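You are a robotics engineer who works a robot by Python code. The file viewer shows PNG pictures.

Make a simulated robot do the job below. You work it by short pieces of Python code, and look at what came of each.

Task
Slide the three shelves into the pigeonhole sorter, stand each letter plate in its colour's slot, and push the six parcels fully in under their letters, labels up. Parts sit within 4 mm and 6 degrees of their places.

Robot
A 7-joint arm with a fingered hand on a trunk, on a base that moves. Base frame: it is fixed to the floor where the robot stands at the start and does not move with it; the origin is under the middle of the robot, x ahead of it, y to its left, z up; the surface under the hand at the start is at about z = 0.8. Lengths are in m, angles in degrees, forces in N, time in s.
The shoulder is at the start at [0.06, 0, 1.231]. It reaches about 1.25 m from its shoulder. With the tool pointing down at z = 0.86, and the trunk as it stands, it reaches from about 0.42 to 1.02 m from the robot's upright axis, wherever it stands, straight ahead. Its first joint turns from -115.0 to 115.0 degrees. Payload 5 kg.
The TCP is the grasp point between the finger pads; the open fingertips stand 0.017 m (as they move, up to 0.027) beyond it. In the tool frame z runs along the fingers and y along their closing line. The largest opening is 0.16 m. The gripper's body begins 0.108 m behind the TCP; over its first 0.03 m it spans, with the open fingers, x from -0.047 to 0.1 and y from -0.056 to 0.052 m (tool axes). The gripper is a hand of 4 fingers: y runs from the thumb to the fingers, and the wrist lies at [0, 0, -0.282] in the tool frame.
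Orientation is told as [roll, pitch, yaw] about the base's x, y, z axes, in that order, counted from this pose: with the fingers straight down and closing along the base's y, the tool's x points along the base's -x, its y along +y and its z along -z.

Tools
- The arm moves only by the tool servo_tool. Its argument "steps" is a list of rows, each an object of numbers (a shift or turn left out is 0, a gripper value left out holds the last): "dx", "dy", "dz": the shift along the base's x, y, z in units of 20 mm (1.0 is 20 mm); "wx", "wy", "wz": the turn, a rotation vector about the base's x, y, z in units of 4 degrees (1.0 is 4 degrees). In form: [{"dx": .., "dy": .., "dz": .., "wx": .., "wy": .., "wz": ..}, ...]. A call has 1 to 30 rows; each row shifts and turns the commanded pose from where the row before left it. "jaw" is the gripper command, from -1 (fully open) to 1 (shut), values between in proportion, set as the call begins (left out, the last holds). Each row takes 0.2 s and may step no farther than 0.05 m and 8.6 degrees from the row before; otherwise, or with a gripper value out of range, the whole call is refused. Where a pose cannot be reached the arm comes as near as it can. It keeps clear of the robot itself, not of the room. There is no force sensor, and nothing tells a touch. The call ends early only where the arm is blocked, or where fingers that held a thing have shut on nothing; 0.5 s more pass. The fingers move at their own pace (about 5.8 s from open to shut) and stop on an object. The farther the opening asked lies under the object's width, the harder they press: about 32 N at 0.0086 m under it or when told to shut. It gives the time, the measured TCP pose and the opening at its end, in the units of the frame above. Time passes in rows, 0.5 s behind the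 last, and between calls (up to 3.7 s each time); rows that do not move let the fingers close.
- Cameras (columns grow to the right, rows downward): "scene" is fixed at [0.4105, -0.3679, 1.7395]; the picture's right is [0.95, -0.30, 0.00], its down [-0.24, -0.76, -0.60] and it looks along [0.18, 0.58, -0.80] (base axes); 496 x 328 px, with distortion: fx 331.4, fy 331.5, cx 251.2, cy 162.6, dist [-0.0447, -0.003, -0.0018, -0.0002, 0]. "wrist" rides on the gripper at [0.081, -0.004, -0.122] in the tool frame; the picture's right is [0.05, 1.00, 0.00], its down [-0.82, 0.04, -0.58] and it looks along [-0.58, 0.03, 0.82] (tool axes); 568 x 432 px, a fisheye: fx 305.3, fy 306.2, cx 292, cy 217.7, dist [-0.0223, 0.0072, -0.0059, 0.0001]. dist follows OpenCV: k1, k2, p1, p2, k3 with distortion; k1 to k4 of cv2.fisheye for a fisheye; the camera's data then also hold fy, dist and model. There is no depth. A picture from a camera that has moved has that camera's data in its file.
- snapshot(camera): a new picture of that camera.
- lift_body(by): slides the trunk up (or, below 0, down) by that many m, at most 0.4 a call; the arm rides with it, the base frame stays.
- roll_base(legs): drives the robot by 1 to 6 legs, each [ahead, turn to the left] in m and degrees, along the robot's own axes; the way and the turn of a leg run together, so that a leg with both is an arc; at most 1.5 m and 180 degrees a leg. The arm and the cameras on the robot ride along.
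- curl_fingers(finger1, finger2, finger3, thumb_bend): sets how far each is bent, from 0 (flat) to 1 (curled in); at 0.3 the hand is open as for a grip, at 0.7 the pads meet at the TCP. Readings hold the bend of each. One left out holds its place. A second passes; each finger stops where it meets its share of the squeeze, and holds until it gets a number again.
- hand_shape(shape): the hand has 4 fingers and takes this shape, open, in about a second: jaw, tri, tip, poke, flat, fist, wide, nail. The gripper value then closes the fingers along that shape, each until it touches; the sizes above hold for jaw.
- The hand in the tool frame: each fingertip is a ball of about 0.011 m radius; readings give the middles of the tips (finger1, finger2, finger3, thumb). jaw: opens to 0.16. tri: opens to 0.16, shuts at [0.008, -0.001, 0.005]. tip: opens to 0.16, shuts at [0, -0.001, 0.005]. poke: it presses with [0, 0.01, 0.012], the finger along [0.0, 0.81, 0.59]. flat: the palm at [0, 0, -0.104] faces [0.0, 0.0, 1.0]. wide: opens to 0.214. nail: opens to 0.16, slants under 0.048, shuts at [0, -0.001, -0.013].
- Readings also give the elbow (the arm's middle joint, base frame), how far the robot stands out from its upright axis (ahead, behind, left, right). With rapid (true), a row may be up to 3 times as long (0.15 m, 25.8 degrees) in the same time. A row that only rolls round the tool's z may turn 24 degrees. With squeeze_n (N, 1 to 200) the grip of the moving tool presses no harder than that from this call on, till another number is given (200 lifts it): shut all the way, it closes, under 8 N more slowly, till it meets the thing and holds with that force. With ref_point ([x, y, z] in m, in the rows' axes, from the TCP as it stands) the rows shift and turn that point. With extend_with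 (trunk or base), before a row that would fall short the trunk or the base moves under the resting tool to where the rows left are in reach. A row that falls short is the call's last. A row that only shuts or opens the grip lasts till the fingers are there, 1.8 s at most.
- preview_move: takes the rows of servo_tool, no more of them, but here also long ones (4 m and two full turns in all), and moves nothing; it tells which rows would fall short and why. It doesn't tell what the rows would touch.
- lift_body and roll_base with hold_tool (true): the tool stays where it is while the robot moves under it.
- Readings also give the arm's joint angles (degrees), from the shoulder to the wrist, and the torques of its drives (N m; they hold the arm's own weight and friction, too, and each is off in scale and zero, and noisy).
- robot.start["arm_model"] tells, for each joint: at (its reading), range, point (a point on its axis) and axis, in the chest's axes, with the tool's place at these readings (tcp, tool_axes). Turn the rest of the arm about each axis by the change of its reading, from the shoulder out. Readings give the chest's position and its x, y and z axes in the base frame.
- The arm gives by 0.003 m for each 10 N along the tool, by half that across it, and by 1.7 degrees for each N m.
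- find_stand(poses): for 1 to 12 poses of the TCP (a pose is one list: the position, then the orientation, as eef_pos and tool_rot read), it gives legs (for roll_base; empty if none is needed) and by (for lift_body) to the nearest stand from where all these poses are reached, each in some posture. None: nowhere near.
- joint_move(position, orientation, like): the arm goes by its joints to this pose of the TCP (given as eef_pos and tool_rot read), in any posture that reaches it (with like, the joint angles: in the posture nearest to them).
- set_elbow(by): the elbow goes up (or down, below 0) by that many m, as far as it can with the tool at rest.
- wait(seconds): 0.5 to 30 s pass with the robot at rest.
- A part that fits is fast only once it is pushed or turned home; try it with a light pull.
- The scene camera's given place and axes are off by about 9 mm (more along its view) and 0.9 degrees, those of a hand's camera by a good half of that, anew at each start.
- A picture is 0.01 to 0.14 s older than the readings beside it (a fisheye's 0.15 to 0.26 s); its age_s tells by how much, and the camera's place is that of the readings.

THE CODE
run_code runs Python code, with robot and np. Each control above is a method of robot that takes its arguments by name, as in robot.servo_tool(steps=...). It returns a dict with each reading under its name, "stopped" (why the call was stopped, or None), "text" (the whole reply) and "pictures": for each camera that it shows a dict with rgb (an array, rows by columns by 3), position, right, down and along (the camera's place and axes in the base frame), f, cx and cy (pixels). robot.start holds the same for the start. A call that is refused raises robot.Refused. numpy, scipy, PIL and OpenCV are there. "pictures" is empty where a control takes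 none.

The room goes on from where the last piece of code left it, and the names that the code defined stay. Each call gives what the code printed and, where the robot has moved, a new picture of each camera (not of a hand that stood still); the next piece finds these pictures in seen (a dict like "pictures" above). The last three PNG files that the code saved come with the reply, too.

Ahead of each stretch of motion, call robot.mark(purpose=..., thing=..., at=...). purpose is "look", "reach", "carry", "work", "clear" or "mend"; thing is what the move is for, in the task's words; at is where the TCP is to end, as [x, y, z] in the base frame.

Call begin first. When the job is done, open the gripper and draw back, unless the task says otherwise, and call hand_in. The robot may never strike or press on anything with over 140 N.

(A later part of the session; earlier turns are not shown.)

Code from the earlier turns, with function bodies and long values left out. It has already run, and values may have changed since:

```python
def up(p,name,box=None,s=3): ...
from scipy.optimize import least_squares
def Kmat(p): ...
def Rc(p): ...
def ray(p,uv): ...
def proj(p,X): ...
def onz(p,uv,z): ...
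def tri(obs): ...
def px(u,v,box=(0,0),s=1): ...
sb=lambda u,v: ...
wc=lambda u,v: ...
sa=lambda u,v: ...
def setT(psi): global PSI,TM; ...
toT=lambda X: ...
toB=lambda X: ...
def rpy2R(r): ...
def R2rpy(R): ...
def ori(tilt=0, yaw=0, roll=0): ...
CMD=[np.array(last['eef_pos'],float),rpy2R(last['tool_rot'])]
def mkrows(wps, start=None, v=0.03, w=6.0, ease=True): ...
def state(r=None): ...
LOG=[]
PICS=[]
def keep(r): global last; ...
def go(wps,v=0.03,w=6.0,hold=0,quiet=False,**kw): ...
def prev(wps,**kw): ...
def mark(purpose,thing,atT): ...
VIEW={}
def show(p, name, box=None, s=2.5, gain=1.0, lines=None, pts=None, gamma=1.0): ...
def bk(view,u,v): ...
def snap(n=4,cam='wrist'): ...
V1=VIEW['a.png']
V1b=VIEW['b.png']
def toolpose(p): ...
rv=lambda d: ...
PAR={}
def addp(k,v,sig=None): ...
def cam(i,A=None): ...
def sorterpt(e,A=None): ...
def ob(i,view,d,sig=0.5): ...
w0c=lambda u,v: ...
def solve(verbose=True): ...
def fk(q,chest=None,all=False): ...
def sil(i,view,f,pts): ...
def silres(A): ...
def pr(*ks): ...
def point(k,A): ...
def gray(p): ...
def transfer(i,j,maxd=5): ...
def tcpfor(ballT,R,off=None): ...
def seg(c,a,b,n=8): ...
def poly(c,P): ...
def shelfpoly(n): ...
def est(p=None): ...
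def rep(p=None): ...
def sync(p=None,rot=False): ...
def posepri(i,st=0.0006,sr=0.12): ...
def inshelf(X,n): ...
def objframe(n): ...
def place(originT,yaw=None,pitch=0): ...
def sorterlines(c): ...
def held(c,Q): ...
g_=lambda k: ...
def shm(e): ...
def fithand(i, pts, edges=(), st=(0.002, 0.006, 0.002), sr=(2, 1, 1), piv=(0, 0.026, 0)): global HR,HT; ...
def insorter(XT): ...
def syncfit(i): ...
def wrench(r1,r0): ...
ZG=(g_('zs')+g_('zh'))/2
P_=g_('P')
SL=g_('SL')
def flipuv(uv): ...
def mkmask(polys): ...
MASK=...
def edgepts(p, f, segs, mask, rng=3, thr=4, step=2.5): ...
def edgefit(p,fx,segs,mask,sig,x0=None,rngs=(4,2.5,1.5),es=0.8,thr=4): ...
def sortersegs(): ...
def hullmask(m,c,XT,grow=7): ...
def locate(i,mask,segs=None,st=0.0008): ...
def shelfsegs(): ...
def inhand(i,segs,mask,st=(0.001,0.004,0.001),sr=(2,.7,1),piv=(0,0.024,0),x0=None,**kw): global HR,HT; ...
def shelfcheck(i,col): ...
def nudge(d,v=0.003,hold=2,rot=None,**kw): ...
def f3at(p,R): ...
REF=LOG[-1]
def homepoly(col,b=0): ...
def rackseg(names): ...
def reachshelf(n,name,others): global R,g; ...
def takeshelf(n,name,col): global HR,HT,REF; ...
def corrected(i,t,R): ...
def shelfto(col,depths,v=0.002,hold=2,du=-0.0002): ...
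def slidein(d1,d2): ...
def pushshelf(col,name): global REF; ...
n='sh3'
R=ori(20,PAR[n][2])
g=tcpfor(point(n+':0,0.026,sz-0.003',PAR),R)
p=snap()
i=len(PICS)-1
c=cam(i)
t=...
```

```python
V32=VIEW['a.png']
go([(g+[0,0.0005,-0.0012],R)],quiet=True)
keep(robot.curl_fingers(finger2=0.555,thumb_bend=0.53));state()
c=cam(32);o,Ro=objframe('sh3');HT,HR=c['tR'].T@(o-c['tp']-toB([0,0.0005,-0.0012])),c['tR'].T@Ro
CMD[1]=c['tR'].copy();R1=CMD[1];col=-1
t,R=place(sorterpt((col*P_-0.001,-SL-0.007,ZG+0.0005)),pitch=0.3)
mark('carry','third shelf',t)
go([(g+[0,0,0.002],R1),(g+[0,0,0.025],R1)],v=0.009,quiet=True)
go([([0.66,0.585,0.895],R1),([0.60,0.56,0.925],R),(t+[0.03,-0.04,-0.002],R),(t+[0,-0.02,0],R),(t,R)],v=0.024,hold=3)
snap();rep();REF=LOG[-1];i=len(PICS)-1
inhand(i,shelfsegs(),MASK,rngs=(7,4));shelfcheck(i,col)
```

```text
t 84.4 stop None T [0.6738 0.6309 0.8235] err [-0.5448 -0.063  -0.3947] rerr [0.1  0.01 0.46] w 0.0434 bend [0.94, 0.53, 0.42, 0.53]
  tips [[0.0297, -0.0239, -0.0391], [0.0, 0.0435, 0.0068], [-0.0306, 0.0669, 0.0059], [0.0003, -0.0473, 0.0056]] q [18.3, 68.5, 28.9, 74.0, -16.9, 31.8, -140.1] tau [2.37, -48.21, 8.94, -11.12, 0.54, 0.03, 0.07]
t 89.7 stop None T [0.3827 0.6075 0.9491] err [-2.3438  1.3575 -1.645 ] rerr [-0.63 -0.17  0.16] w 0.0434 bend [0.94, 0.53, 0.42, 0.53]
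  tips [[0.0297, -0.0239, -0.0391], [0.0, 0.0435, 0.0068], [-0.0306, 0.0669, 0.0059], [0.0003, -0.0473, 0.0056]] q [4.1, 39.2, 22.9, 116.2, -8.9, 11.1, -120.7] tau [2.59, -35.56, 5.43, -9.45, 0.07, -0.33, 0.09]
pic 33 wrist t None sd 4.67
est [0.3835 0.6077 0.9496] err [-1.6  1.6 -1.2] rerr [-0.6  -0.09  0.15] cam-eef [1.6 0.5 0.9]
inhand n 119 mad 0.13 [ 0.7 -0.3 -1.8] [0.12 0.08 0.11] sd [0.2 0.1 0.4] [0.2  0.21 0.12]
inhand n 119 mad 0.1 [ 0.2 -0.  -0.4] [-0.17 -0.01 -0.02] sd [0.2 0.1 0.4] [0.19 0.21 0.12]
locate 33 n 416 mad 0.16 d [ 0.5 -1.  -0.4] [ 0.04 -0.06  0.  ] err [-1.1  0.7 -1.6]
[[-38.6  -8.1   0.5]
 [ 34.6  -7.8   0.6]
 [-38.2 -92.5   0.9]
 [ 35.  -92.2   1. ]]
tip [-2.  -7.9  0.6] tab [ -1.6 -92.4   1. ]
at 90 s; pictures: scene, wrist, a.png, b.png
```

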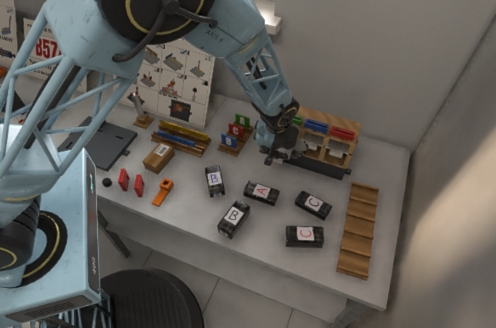

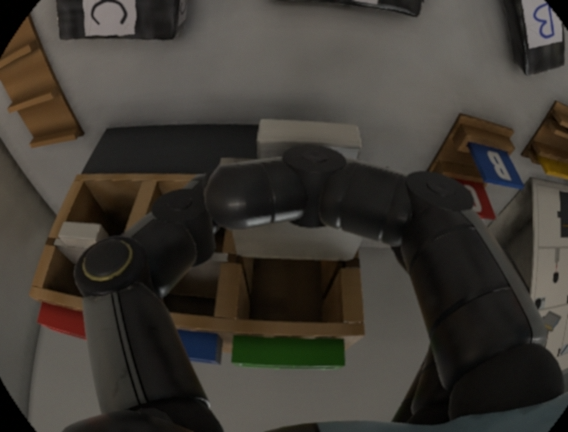

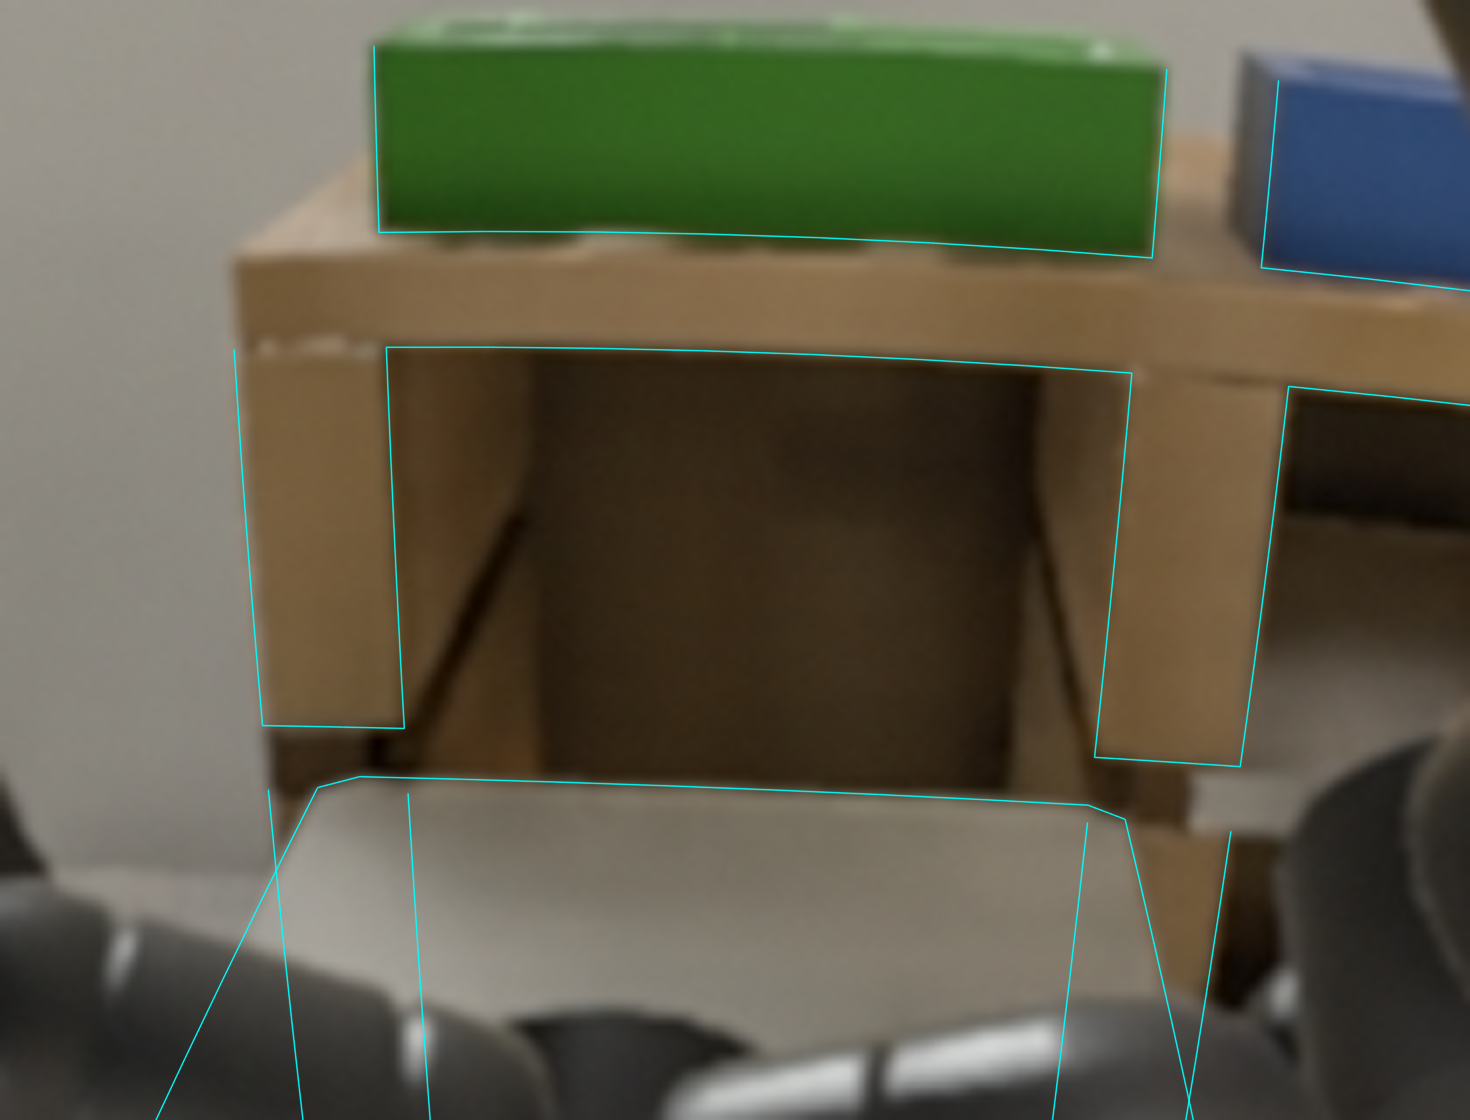

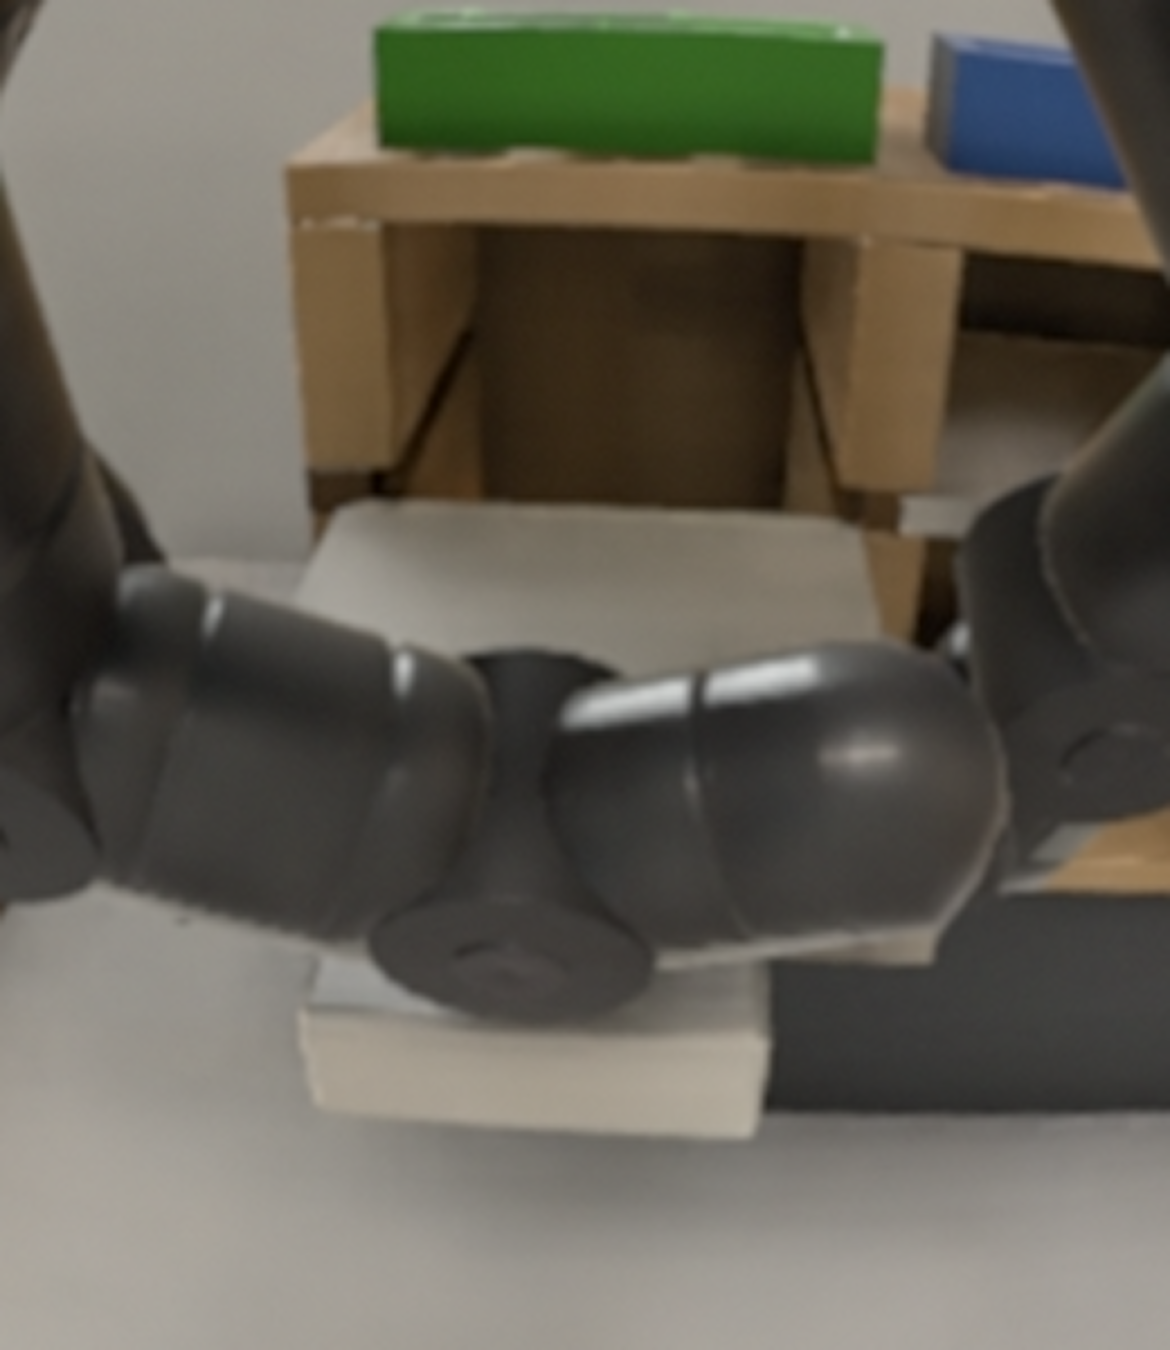

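```python
mark('work','third shelf',toT(CMD[0])+[0,0.03,0])
shelfto(-1,[0.0005],v=0.003,du=-0.0007);snap();rep();shelfcheck(len(PICS)-1,-1)
import os;os.remove('b.png')
```

```text
t 91.1 stop None T [0.385  0.6151 0.9495] err [-1.0553  0.553  -0.4144] rerr [-0.3  -0.38 -0.06] w 0.0434 bend [0.94, 0.53, 0.42, 0.53]
  tips [[0.0297, -0.0239, -0.0391], [0.0, 0.0435, 0.0068], [-0.0306, 0.0669, 0.0059], [0.0003, -0.0473, 0.0056]] q [3.5, 39.5, 22.6, 115.6, -8.8, 10.5, -120.0] tau [2.44, -35.44, 5.27, -9.97, 0.31, -0.38, 0.09]
force [ 0.   0.4 -0. ]
pic 34 wrist t None sd 2.28
est [0.3856 0.6153 0.9498] err [-0.4  0.8 -0.1] rerr [-0.27 -0.33 -0.14] cam-eef [1.2 0.4 0.7]
inhand n 120 mad 0.09 [ 0.1 -0.  -0.3] [-0.13 -0.    0.02] sd [0.2 0.1 0.4] [0.17 0.21 0.11]
locate 34 n 449 mad 0.17 d [-0.2 -0.7 -0.9] [-0.02 -0.18  0.4 ] err [-0.6  0.1 -1. ]
[[-37.   -0.3   0.8]
 [ 36.2  -0.2   1.2]
 [-36.8 -84.8   0.4]
 [ 36.4 -84.6   0.9]]
tip [-0.4 -0.3  1. ] tab [ -0.2 -84.7   0.7]
at 91 s; pictures: scene, wrist, a.png
```

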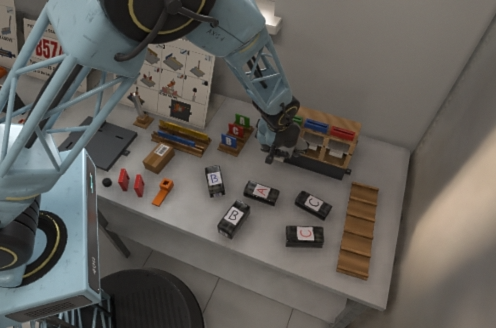

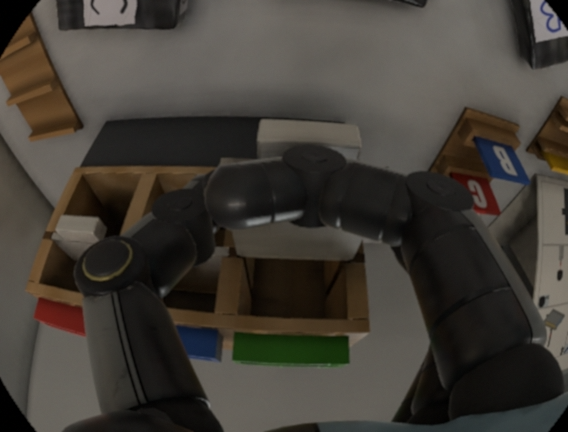

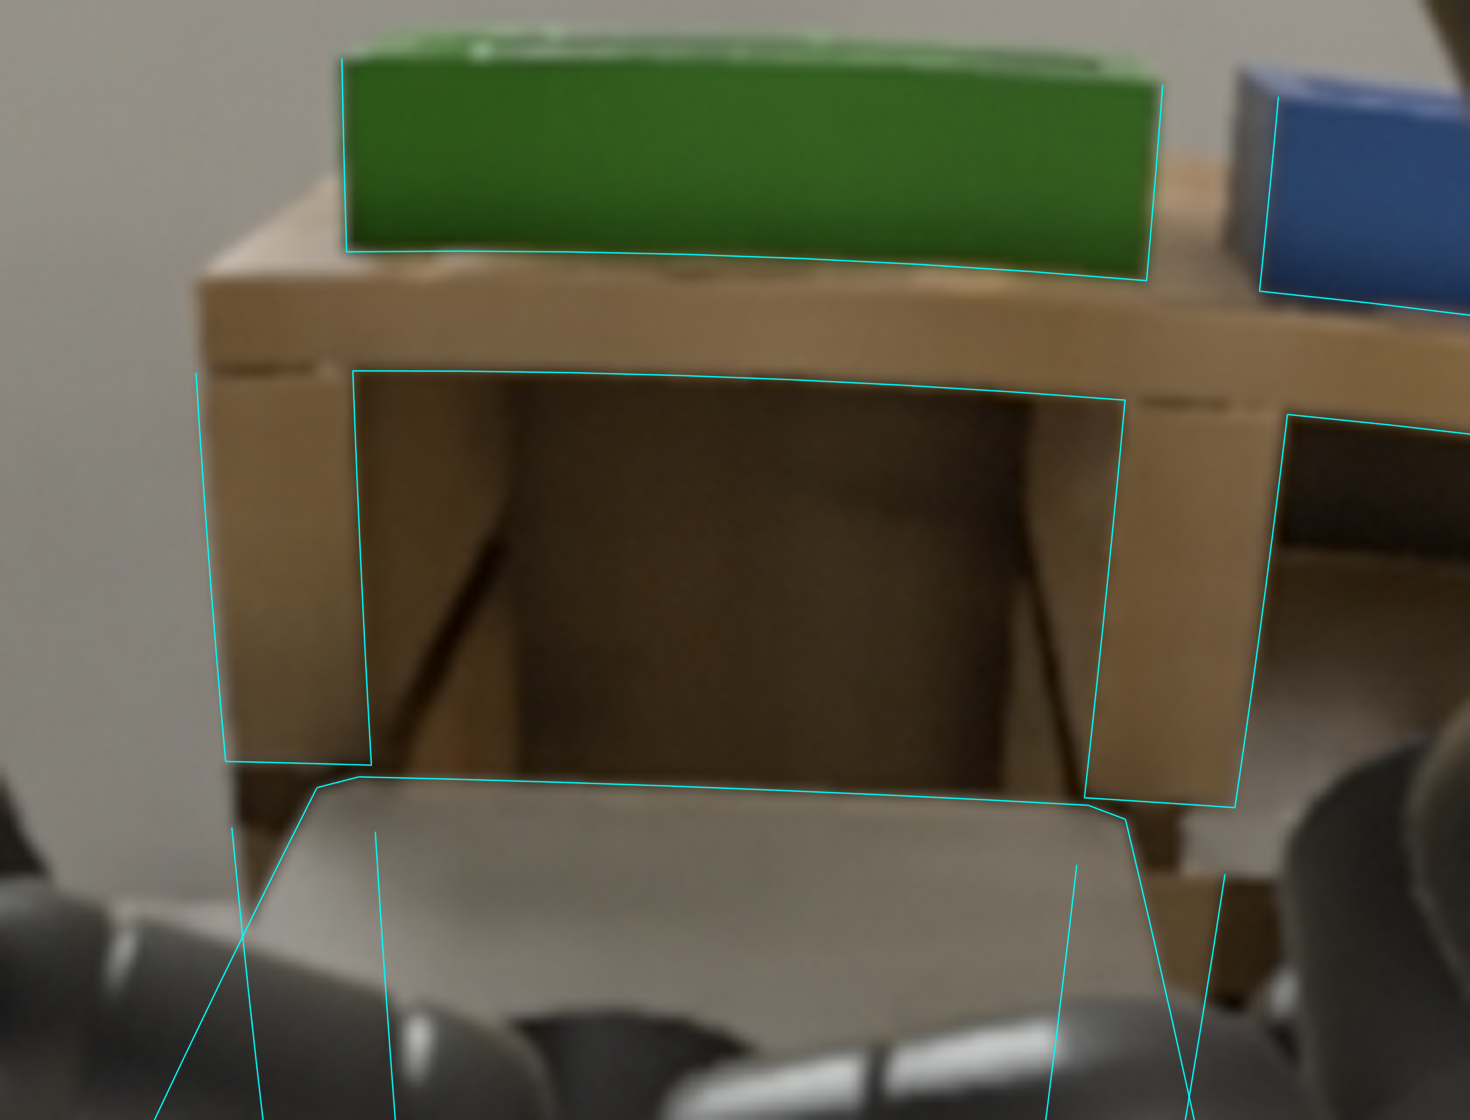

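```python
t=toT(CMD[0])
go([(t+[0.0002,0.001,-0.0008],CMD[1]),(t+[0.0002,0.008,-0.001],CMD[1])],v=0.0025);F=wrench(LOG[-1],REF);print(F)
if F[1]<2.5:
    nudge([0,16,0],v=0.004,hold=0)
    if wrench(LOG[-1],REF)[1]<4: keep(robot.curl_fingers(finger2=0.46,thumb_bend=0.46));state()
p=snap();rep();show(p,'b.png',(140,60,400,360),4,gain=1.3,gamma=0.8)
```

```text
t 92.2 stop None T [0.3857 0.6217 0.9479] err [-0.576  -0.7636 -1.0144] rerr [-0.3  -0.38 -0.06] w 0.0434 bend [0.94, 0.53, 0.42, 0.53]
  tips [[0.0297, -0.0239, -0.0391], [0.0, 0.0435, 0.0068], [-0.0306, 0.0669, 0.0059], [0.0003, -0.0473, 0.0056]] q [2.8, 39.9, 22.3, 114.8, -8.8, 10.9, -119.7] tau [2.08, -34.62, 5.41, -10.59, 0.3, -0.3, 0.18]
[-0.1  0.8 -0.8]
t 93.7 stop None T [0.3858 0.6374 0.9485] err [-0.3142 -1.1554 -0.4144] rerr [-0.3  -0.29 -0.03] w 0.0433 bend [0.94, 0.53, 0.42, 0.53]
  tips [[0.0297, -0.0239, -0.0391], [0.0, 0.0435, 0.0068], [-0.0306, 0.0669, 0.0059], [0.0003, -0.0473, 0.0056]] q [1.4, 40.6, 21.9, 112.8, -8.9, 11.8, -118.9] tau [1.58, -36.29, 5.53, -10.07, 0.16, -0.67, 0.16]
force [-0.   1.3  0.3]
t 94.7 stop None T [0.3858 0.6377 0.9481] err [-0.3526 -0.7969 -0.8144] rerr [-0.3  -0.38 -0.06] w 0.0506 bend [0.94, 0.46, 0.42, 0.46]
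  tips [[0.0297, -0.0239, -0.0391], [0.0006, 0.0587, 0.0063], [-0.0306, 0.0669, 0.0059], [0.0, -0.0615, 0.0039]] q [1.3, 40.7, 21.8, 112.8, -8.9, 11.8, -118.8] tau [2.1, -35.92, 5.98, -10.07, 0.25, -0.31, 0.05]
pic 35 wrist t None sd 2.54
est [0.3862 0.6378 0.9487] err [ 0.1 -0.7 -0.2] rerr [-0.21 -0.4  -0.1 ] cam-eef [0.9 0.1 1.2]
at 95 s; pictures: scene, wrist, b.png
```

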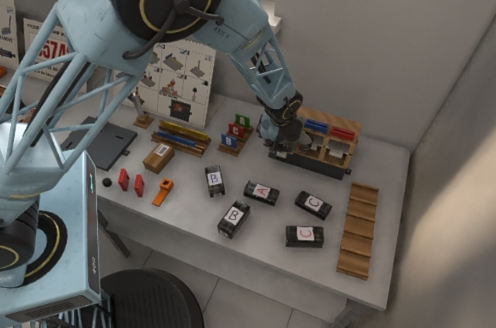

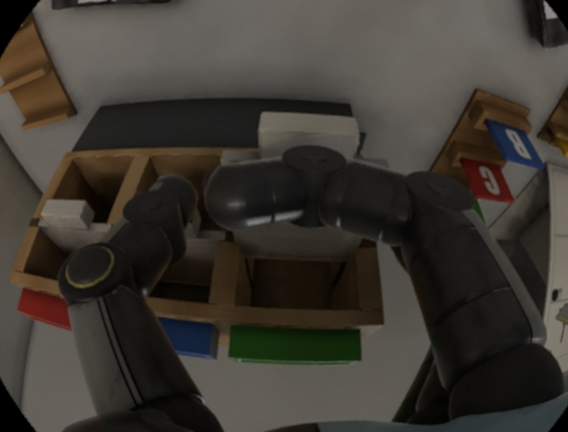

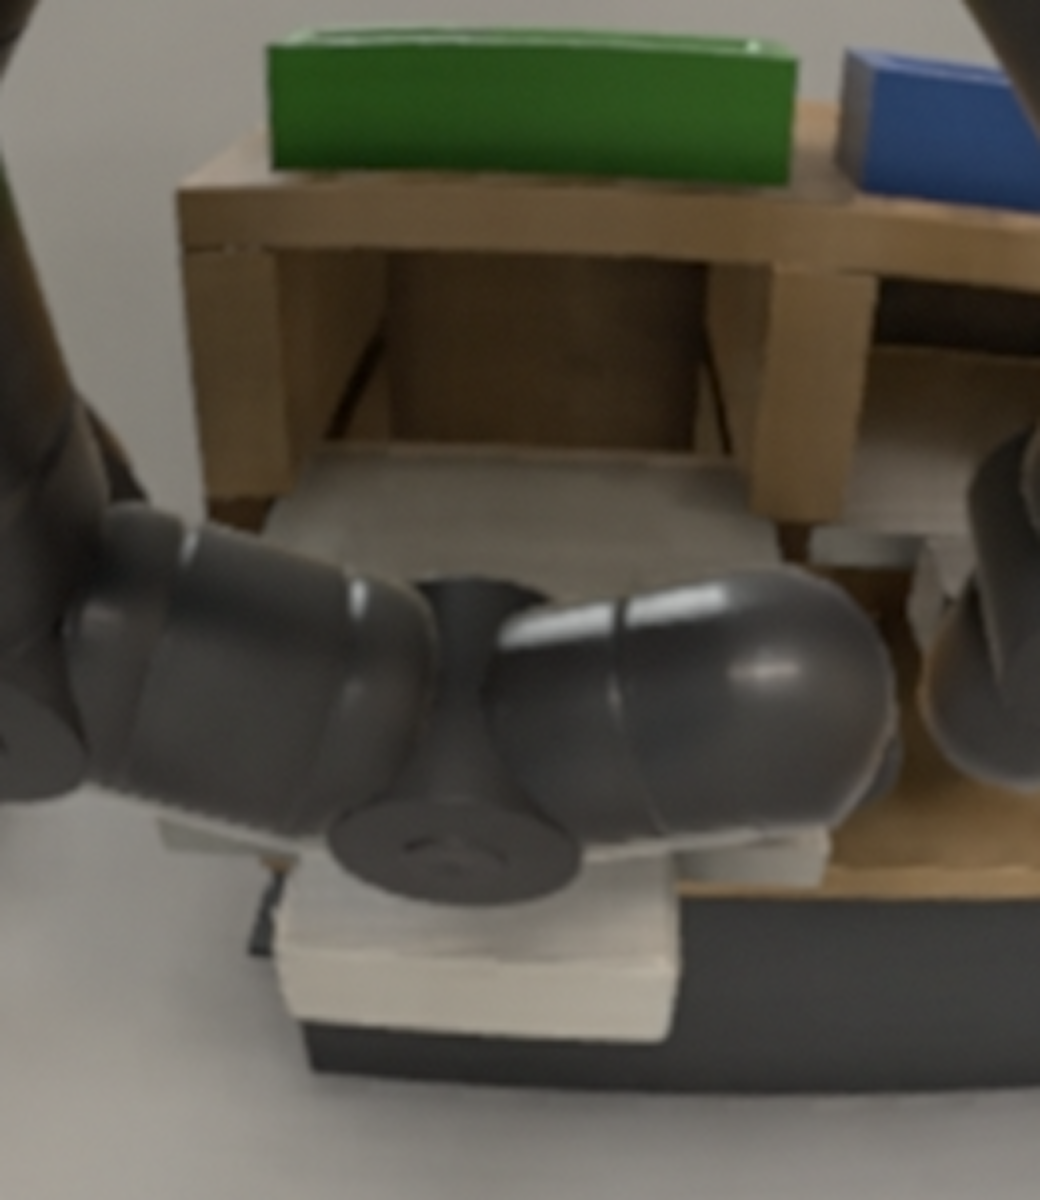

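```python
CMD[0]=CMD[0]+toB([0.0,-0.0004,-0.0006])
pushshelf(-1,'third shelf')
```

```text
force [ 0.2 -0.7  3.2]
t 100.6 stop None T [0.4533 0.6207 0.9351] err [ 0.525  -3.9071 -0.3166] rerr [-0.49 -0.2   1.21] w 0.05 bend [0.94, 0.46, 0.42, 0.47]
  tips [[0.0297, -0.0239, -0.0391], [-0.0001, 0.0576, 0.0061], [-0.0301, 0.0661, 0.0076], [-0.0002, -0.0611, 0.0043]] q [9.3, 44.6, 25.0, 108.2, -11.1, 15.4, -124.9] tau [-2.34, -37.74, 12.12, -14.94, 1.41, -2.47, 0.79]
force [-1.6 10.5  1.5]
pic 36 wrist t None sd 3.79
est [0.4527 0.6205 0.9355] err [-0.1 -4.1  0.1] rerr [-0.42 -0.19  1.21] cam-eef [-1.2 -0.4  0.9]
at 101 s; pictures: scene, wrist, b.png
```

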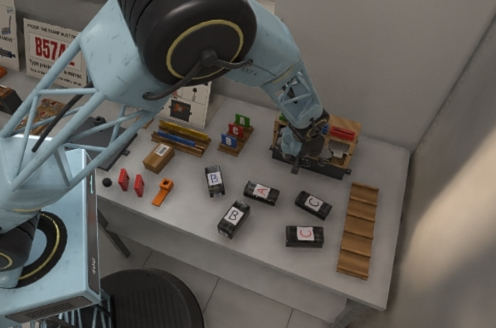

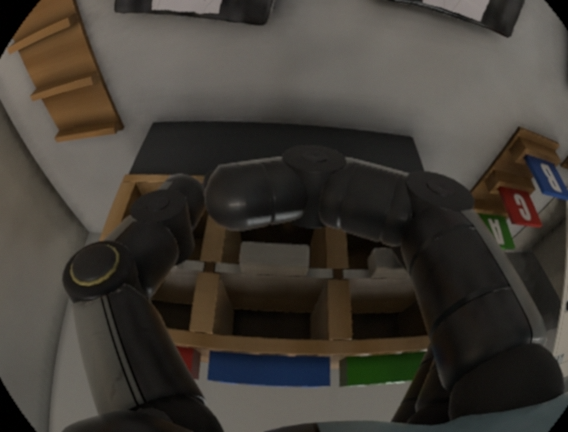

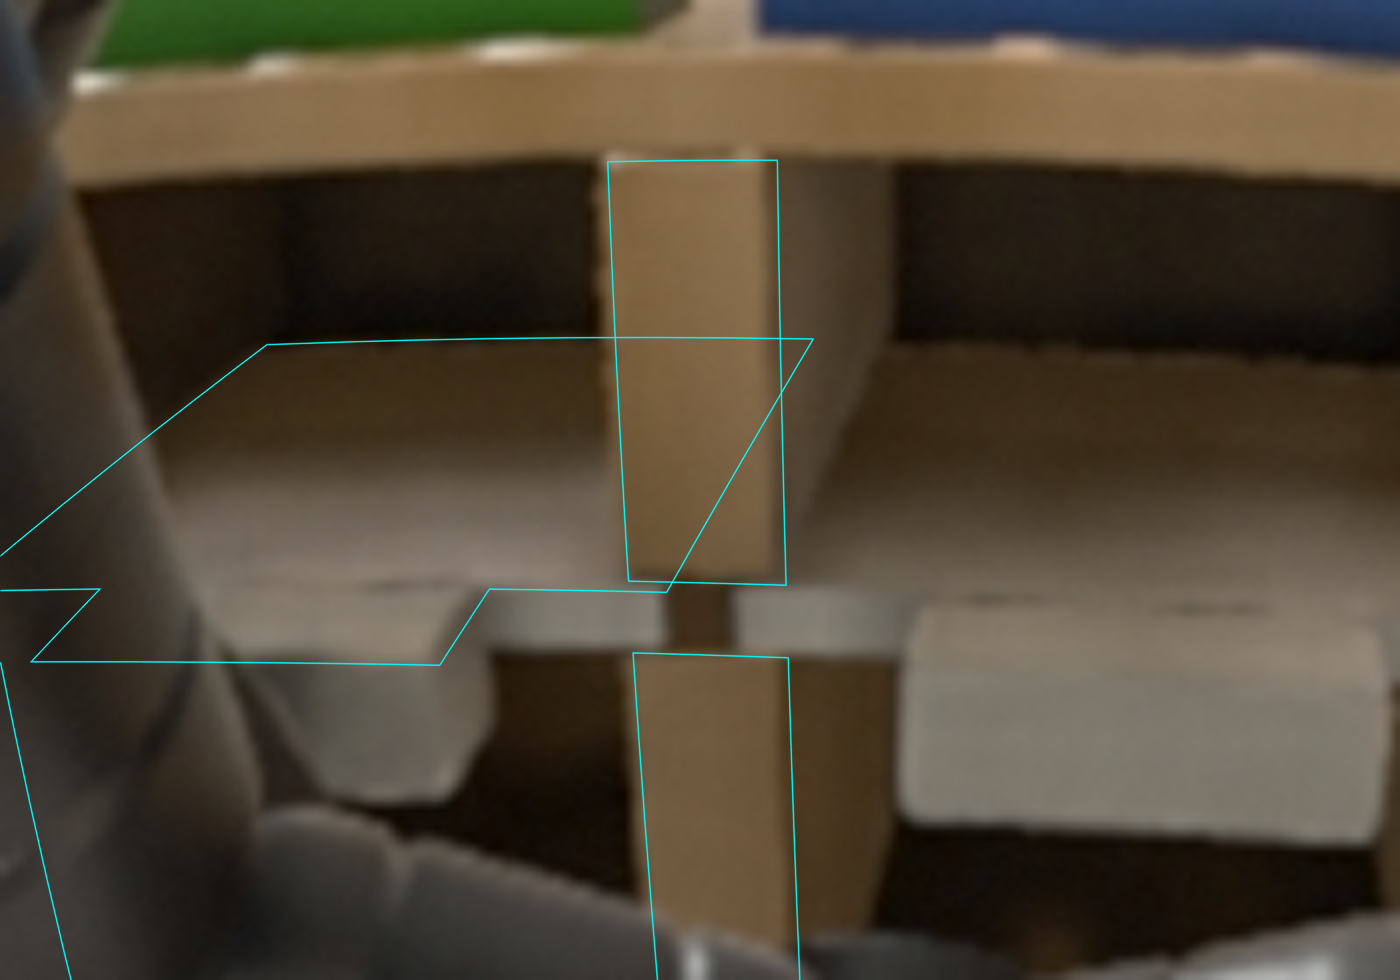

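```python
show(PICS[35],'a.png',(0,200,150,370),8,gain=1.5,gamma=0.8);V35=VIEW['a.png']
show(PICS[29],'b.png',(0,180,120,330),8,gain=1.3,gamma=0.8);V29=VIEW['b.png']
show(PICS[0],'c.png',(190,220,340,360),8,gain=1.3,gamma=0.8);V0=VIEW['c.png']
pr('#BtopL','#BtopR','#CtopL','#CtopR','#AtopL','#AtopR','#rackFL','#rackFR')
for n,a,b in [('card BR',sa(613,388),wc(828,235)),('card TR',sa(650,145),wc(1076,568)),('yellow R',sa(628,408),wc(730,243)),('blue R',sa(585,428),wc(690,165)),('rack2 FR',sa(603,470),wc(648,177)),('sill1',sa(828,103),wc(826,910)),('sill2',sa(832,84),wc(830,948)),('sill3',sa(846,55),wc(900,968))]:
    X,e=tri([(cam('S'),a),(cam(0),b)]);print(n,toT(X),e)
```

```text
#BtopL [0.1548 0.6571 0.8711] +- [0.0016 0.0015 0.0017]
#BtopR [0.2127 0.6548 0.8741] +- [0.0011 0.0012 0.0019]
#CtopL [0.1547 0.7159 0.8661] +- [0.0074 0.0101 0.0134]
#CtopR [0.214  0.7091 0.8737] +- [0.0011 0.0012 0.0013]
#AtopL [0.1596 0.7681 0.8704] +- [0.0018 0.0021 0.002 ]
#AtopR [0.2163 0.7649 0.8712] +- [0.0011 0.0013 0.0014]
#rackFL [0.1443 0.6369 0.8038] +- [0.0013 0.0011 0.0014]
#rackFR [0.2227 0.6344 0.8012] +- [0.001  0.001  0.0012]
card BR [0.0529 0.7089 0.8001] [array([ 0.2, -0.1]), array([-0. , -0.4])]
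card TR [0.0546 0.8578 1.0605] [array([-0.1,  0.3]), array([0.3, 0.8])]
yellow R [0.1017 0.6584 0.8341] [array([-0.4,  0.2]), array([0.1, 0.8])]
blue R [0.0768 0.6008 0.8487] [array([-0.3,  0.1]), array([0. , 0.6])]
rack2 FR [0.1063 0.5845 0.8047] [array([ 0.5, -0.2]), array([-0.1, -1.1])]
sill1 [0.2602 0.8774 1.1535] [array([ 0. , -0.2]), array([-0.2, -0.3])]
sill2 [0.2623 0.8803 1.175 ] [array([ 0.1, -0.5]), array([-0.5, -0.9])]
sill3 [0.2575 0.9372 1.1762] [array([ 0.1, -0.5]), array([-0.5, -0.8])]
at 101 s; pictures: a.png, b.png, c.png
```

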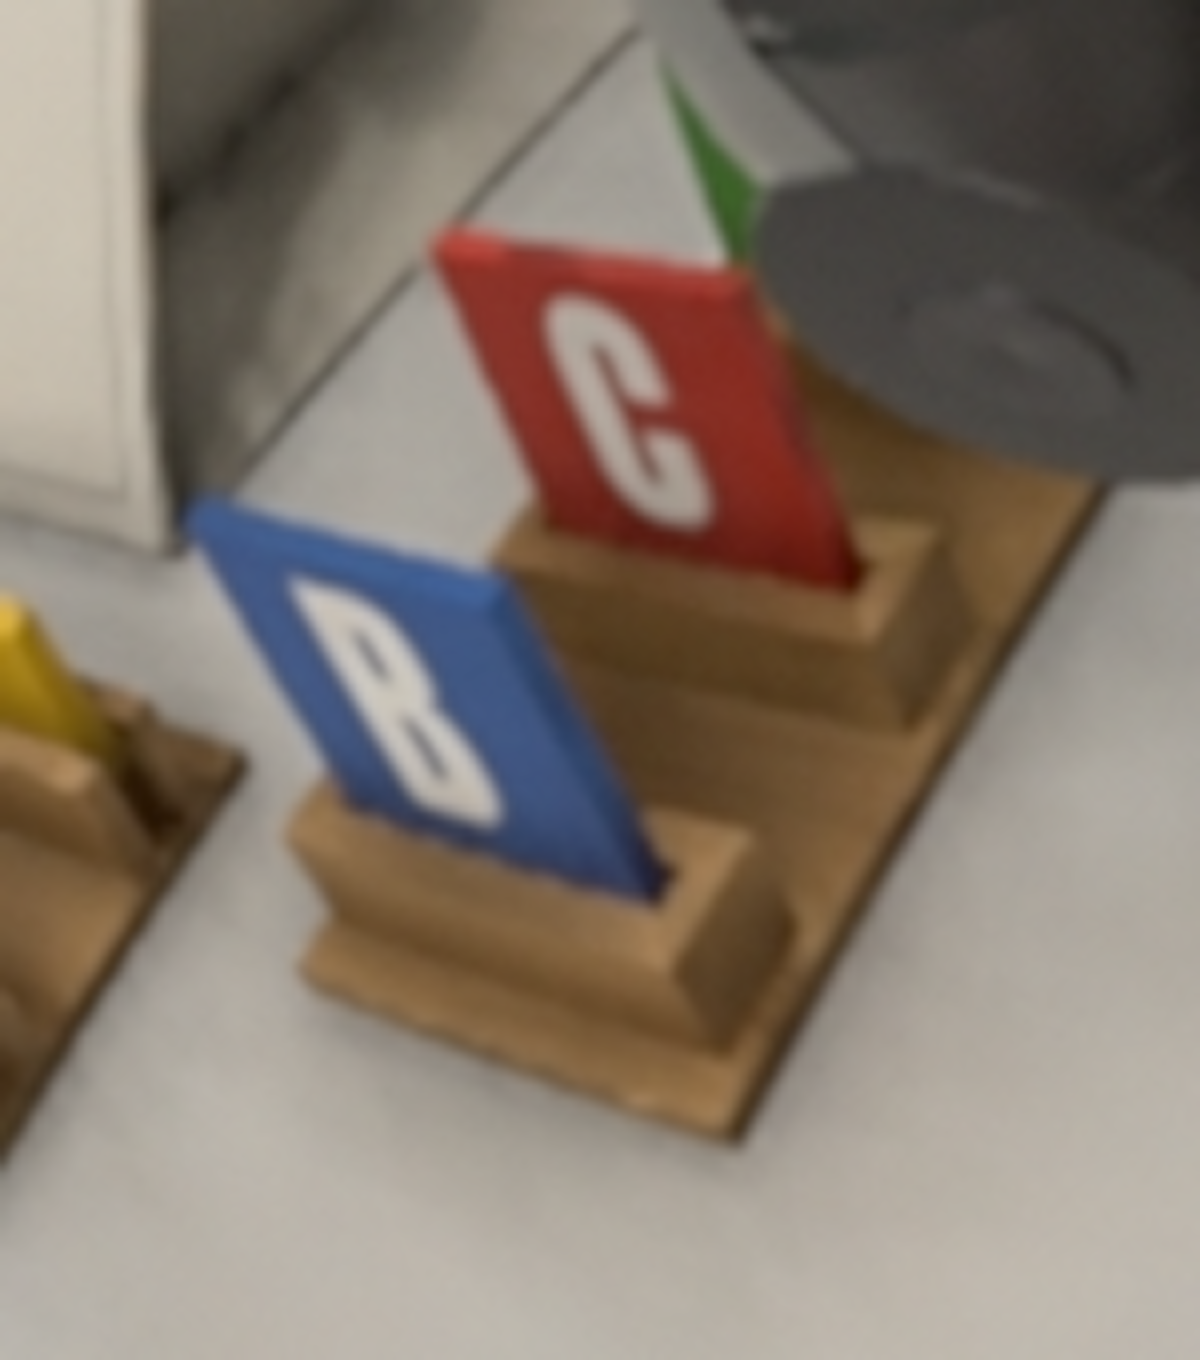

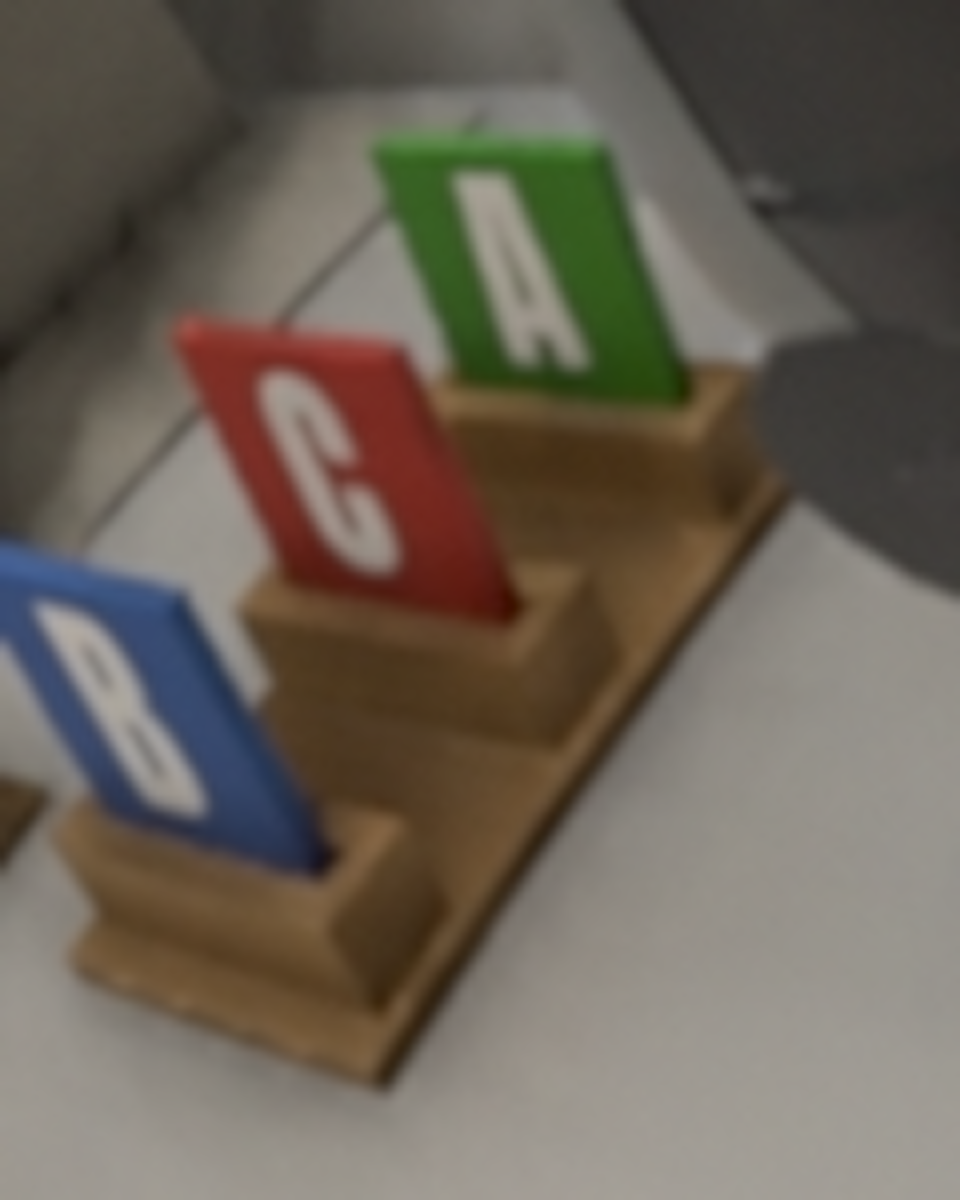

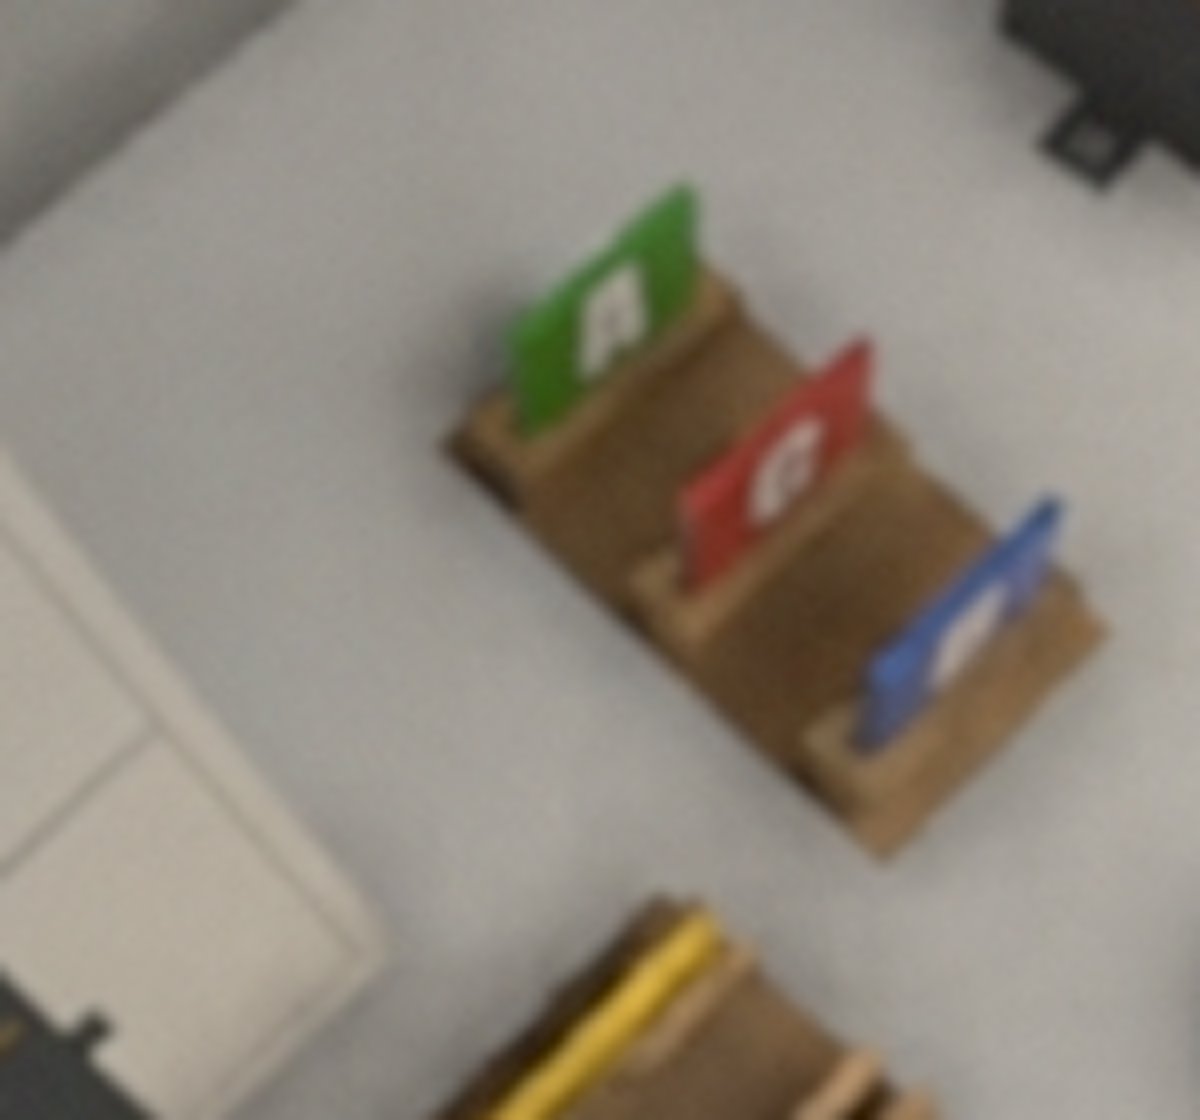

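```python
def minifit(init,sig,model,obs,st=0.0007,sr=0.12,quiet=False):
    keys=list(init);ids=[i for i in dict.fromkeys(o[0] for o in obs)];s=np.array([sig[k] if k in sig else sig['*'] for k in keys]);x0=np.array([init[k] for k in keys],float)
    for i in ids:
        if i!='S' and PICS[i]['cam']=='wrist' and ('pt',i) not in PAR: posepri(i)
    C={i:cam(i) for i in ids};n=len(keys)
    def res(y,rep=False):
        d=dict(zip(keys,x0+y[:n]*s));out=[]
        for j,i in enumerate(ids):
            c=dict(C[i]);z=y[n+6*j:n+6*j+6];c['position']=c['position']+z[:3]*st;c['right'],c['down'],c['along']=(rv(z[3:]*sr)@Rc(c)).T
            oo=[o for o in obs if o[0]==i];e=proj(c,toB([model(o[1],d) for o in oo]))-np.array([o[2] for o in oo]);out.append(e.ravel()/0.6)
            if rep: print(i,'rms',np.sqrt((e**2).mean()).round(2),[(o[1],x.round(1)) for o,x in zip(oo,e) if np.abs(x).max()>1.5])
        return np.concatenate(out+[y])
    r=least_squares(res,np.zeros(n+6*len(ids)));r=least_squares(res,r.x,loss='soft_l1',f_scale=2);res(r.x,True)
    e=np.sqrt(np.diag(np.linalg.inv(r.jac.T@r.jac)))[:n]*s;d=dict(zip(keys,x0+r.x[:n]*s))
    print(', '.join('%s=%.4f(%.4f)'%(k,d[k],q) for k,q in zip(keys,e)));return d
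def oo(i,view,d): return [(i,k,view(*uv) if callable(view) else bk(view,*uv)) for k,uv in d.items()]
def rackm(e,d):
    a,b,z=eval(e,{},d);q=rv([0,0,d['y']])@[a,b,0];return np.array([d['u']+q[0],d['v']+q[1],z])
RO=oo(35,V35,{'-pw,lB-pt,pz':(185,521),'pw,lB-pt,pz':(490,603),'pw,lB+pt,pz':(510,572),'-pw,lB+pt,pz':(207,495),'pw,-pt,rz':(650,902),'-pw,-pt,rz':(352,803),'-rw,-rd,rz':(283,832),'rw,-rd,rz':(670,968),'rw,rd,rz':(749,826),'-pw,s+lC-pt,pz':(430,250),'-pw,s+lC+pt,pz':(452,228),'pw,s+lC-pt,pz':(733,297),'pw,s-pt,rz':(850,593),'-pw,s-pt,rz':(548,528),'-rw,s-rd,rz':(492,560),'rw,s-rd,rz':(872,642),'rw,s+rd,rz':(937,526)})
RO+=oo(29,V29,{'pw,lB-pt,pz':(162,614),'pw,lB+pt,pz':(184,590),'pw,-pt,rz':(317,878),'-pw,-pt,rz':(110,810),'-rw,-rd,rz':(50,835),'rw,-rd,rz':(322,925),'rw,rd,rz':(402,818),'-pw,s+lC-pt,pz':(171,333),'pw,s+lC+pt,pz':(405,346),'pw,s-pt,rz':(505,624),'-pw,s-pt,rz':(287,580),'-rw,s-rd,rz':(238,605),'rw,s-rd,rz':(514,660),'rw,s+rd,rz':(580,567),'-pw,2*s+lA-pt,pz':(371,148),'pw,2*s+lA+pt,pz':(606,141),'pw,2*s-pt,rz':(678,408),'-pw,2*s-pt,rz':(460,384),'rw,2*s-rd,rz':(692,437)})
RO+=oo(1,V1b,{'-pw,lB-pt,pz':(113,682),'pw,lB+pt,pz':(482,703),'pw,-pt,rz':(556,908),'-pw,-pt,rz':(220,852),'-rw,-rd,rz':(160,882),'-pw,s+lC-pt,pz':(236,375),'pw,s+lC+pt,pz':(579,387),'pw,s-pt,rz':(640,603),'-rw,s-rd,rz':(265,598),'rw,s-rd,rz':(672,655),'-pw,2*s+lA-pt,pz':(350,112),'pw,2*s+lA+pt,pz':(670,119),'pw,2*s-pt,rz':(718,333),'rw,2*s-rd,rz':(750,380),'-rw,2*s-rd,rz':(366,338)})
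RO+=oo(0,V0,{'pw,lB+pt,pz':(1055,492),'-pw,lB+pt,pz':(862,668),'pw,s+lC+pt,pz':(868,335),'-pw,s+lC+pt,pz':(678,495),'pw,2*s+lA+pt,pz':(688,178),'-pw,2*s+lA+pt,pz':(505,330),'-pw,-pt,rz':(868,755),'-pw,s-pt,rz':(695,592),'-pw,2*s-pt,rz':(530,437)})
RK=minifit(dict(u=.184,v=.659,y=-2,s=.055,pw=.028,pt=.003,pz=.873,rz=.826,rw=.035,rd=.0105,lA=0,lB=0,lC=0),{'*':.01,'y':5,'pt':.0005,'lA':.002,'lB':.002,'lC':.002},rackm,RO)
c=cam(1)
print('slot',insorter(toT(onz(c,[bk(V1,*q) for q in [(262,224),(265,195),(600,243),(594,212)]],g_('hz'))))+[g_('P'),0,0])
R=ori(5,RK['y']);g=tcpfor(rackm('0,lB*.8,pz-0.010',RK),R);print(g)
t=toT(CMD[0]);prev([(t+[-0.005,-0.035,0.003],CMD[1]),([0.27,0.59,0.94],ori(8,-1)),(g+[0,0,0.045],R)])
```

```text
35 rms 0.34 []
29 rms 0.37 []
1 rms 0.35 []
0 rms 0.41 []
u=0.1847(0.0009), v=0.6558(0.0008), y=-2.4515(0.1726), s=0.0547(0.0003), pw=0.0278(0.0002), pt=0.0026(0.0002), pz=0.8721(0.0010), rz=0.8241(0.0011), rw=0.0354(0.0003), rd=0.0109(0.0002), lA=-0.0001(0.0006), lB=-0.0002(0.0004), lC=-0.0002(0.0004)
slot [[-0.0299  0.0147  1.0129]
 [-0.0291  0.0221  1.0129]
 [ 0.0263  0.0136  1.0129]
 [ 0.0268  0.0216  1.0129]]
[0.1843 0.6555 0.8671]
every row is in reach
fingertips at the last pose, as now bent (base frame): [[0.556, 0.346, 0.949], [0.518, 0.425, 0.906], [0.532, 0.453, 0.907], [0.606, 0.345, 0.908]]
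at 101 s; pictures: scene, wrist
```

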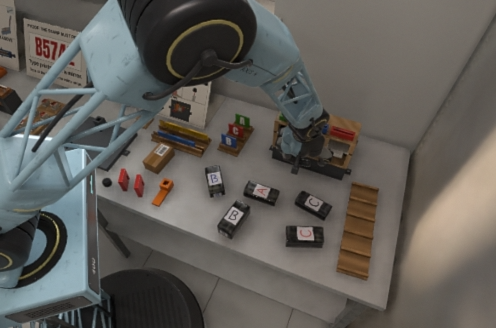

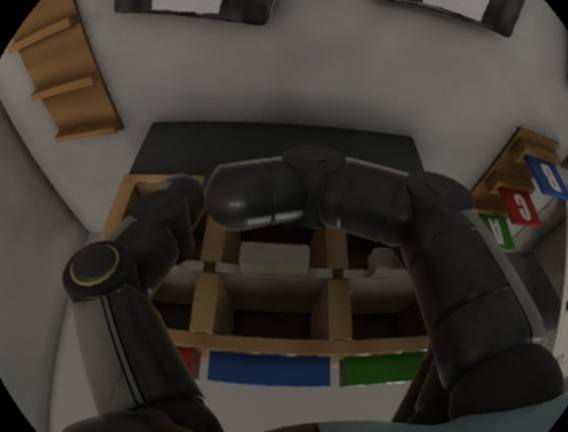

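```python
mark('reach','letter plate B',g)
go([(t+[-0.005,-0.03,0.003],CMD[1])],v=0.015,quiet=True)
keep(robot.curl_fingers(finger1=0.42,finger2=0.5,thumb_bend=0.5))
go([([0.27,0.60,0.94],ori(8,-1)),(g+[0,0,0.04],R)],v=0.022,hold=2)
p=snap();rep();i=len(PICS)-1;posepri(i);c=cam(i)
PW,PT,PH=0.0278,0.0026,0.066
def plateframe(k): return toB(rackm('0,%d*s,pz'%k,RK)),TM@rv([0,0,RK['y']])
def platesegs(h):
    A=lambda *a:np.array(a,float)
    return [(A(-PW,-PT,0),A(-PW,-PT,-h)),(A(PW,-PT,0),A(PW,-PT,-h)),(A(-PW,PT,0),A(PW,PT,0)),(A(-PW,-PT,-h),A(PW,-PT,-h))]
def rackplates(ks): return [(o+Ro@a,o+Ro@b) for k in ks for o,Ro in [plateframe(k)] for a,b in platesegs(RK['pz']-RK['rz'])]
show(p,'a.png',gain=1.3,gamma=0.8,lines=[seg(c,toT(a),toT(b)) for a,b in rackplates([0,1,2])])
```

```text
t 106.8 stop None T [0.1819 0.6571 0.9051] err [-2.4217  1.6451 -2.0197] rerr [-0.41 -0.28  0.13] w 0.1081 bend [0.42, 0.5, 0.42, 0.49]
  tips [[0.0293, 0.0662, 0.0062], [-0.0001, 0.0511, 0.006], [-0.0298, 0.067, 0.0058], [-0.0008, -0.0525, 0.0038]] q [-32.6, 41.6, 6.0, 111.4, -8.9, 22.8, -92.9] tau [2.83, -38.08, 1.72, -9.16, 0.03, 0.03, 0.08]
pic 37 wrist t None sd 3.95
est [0.1828 0.6574 0.905 ] err [-1.6  1.9 -2.2] rerr [-0.43 -0.31  0.04] cam-eef [ 1.7  0.6 -0.3]
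at 107 s; pictures: scene, wrist, a.png
```

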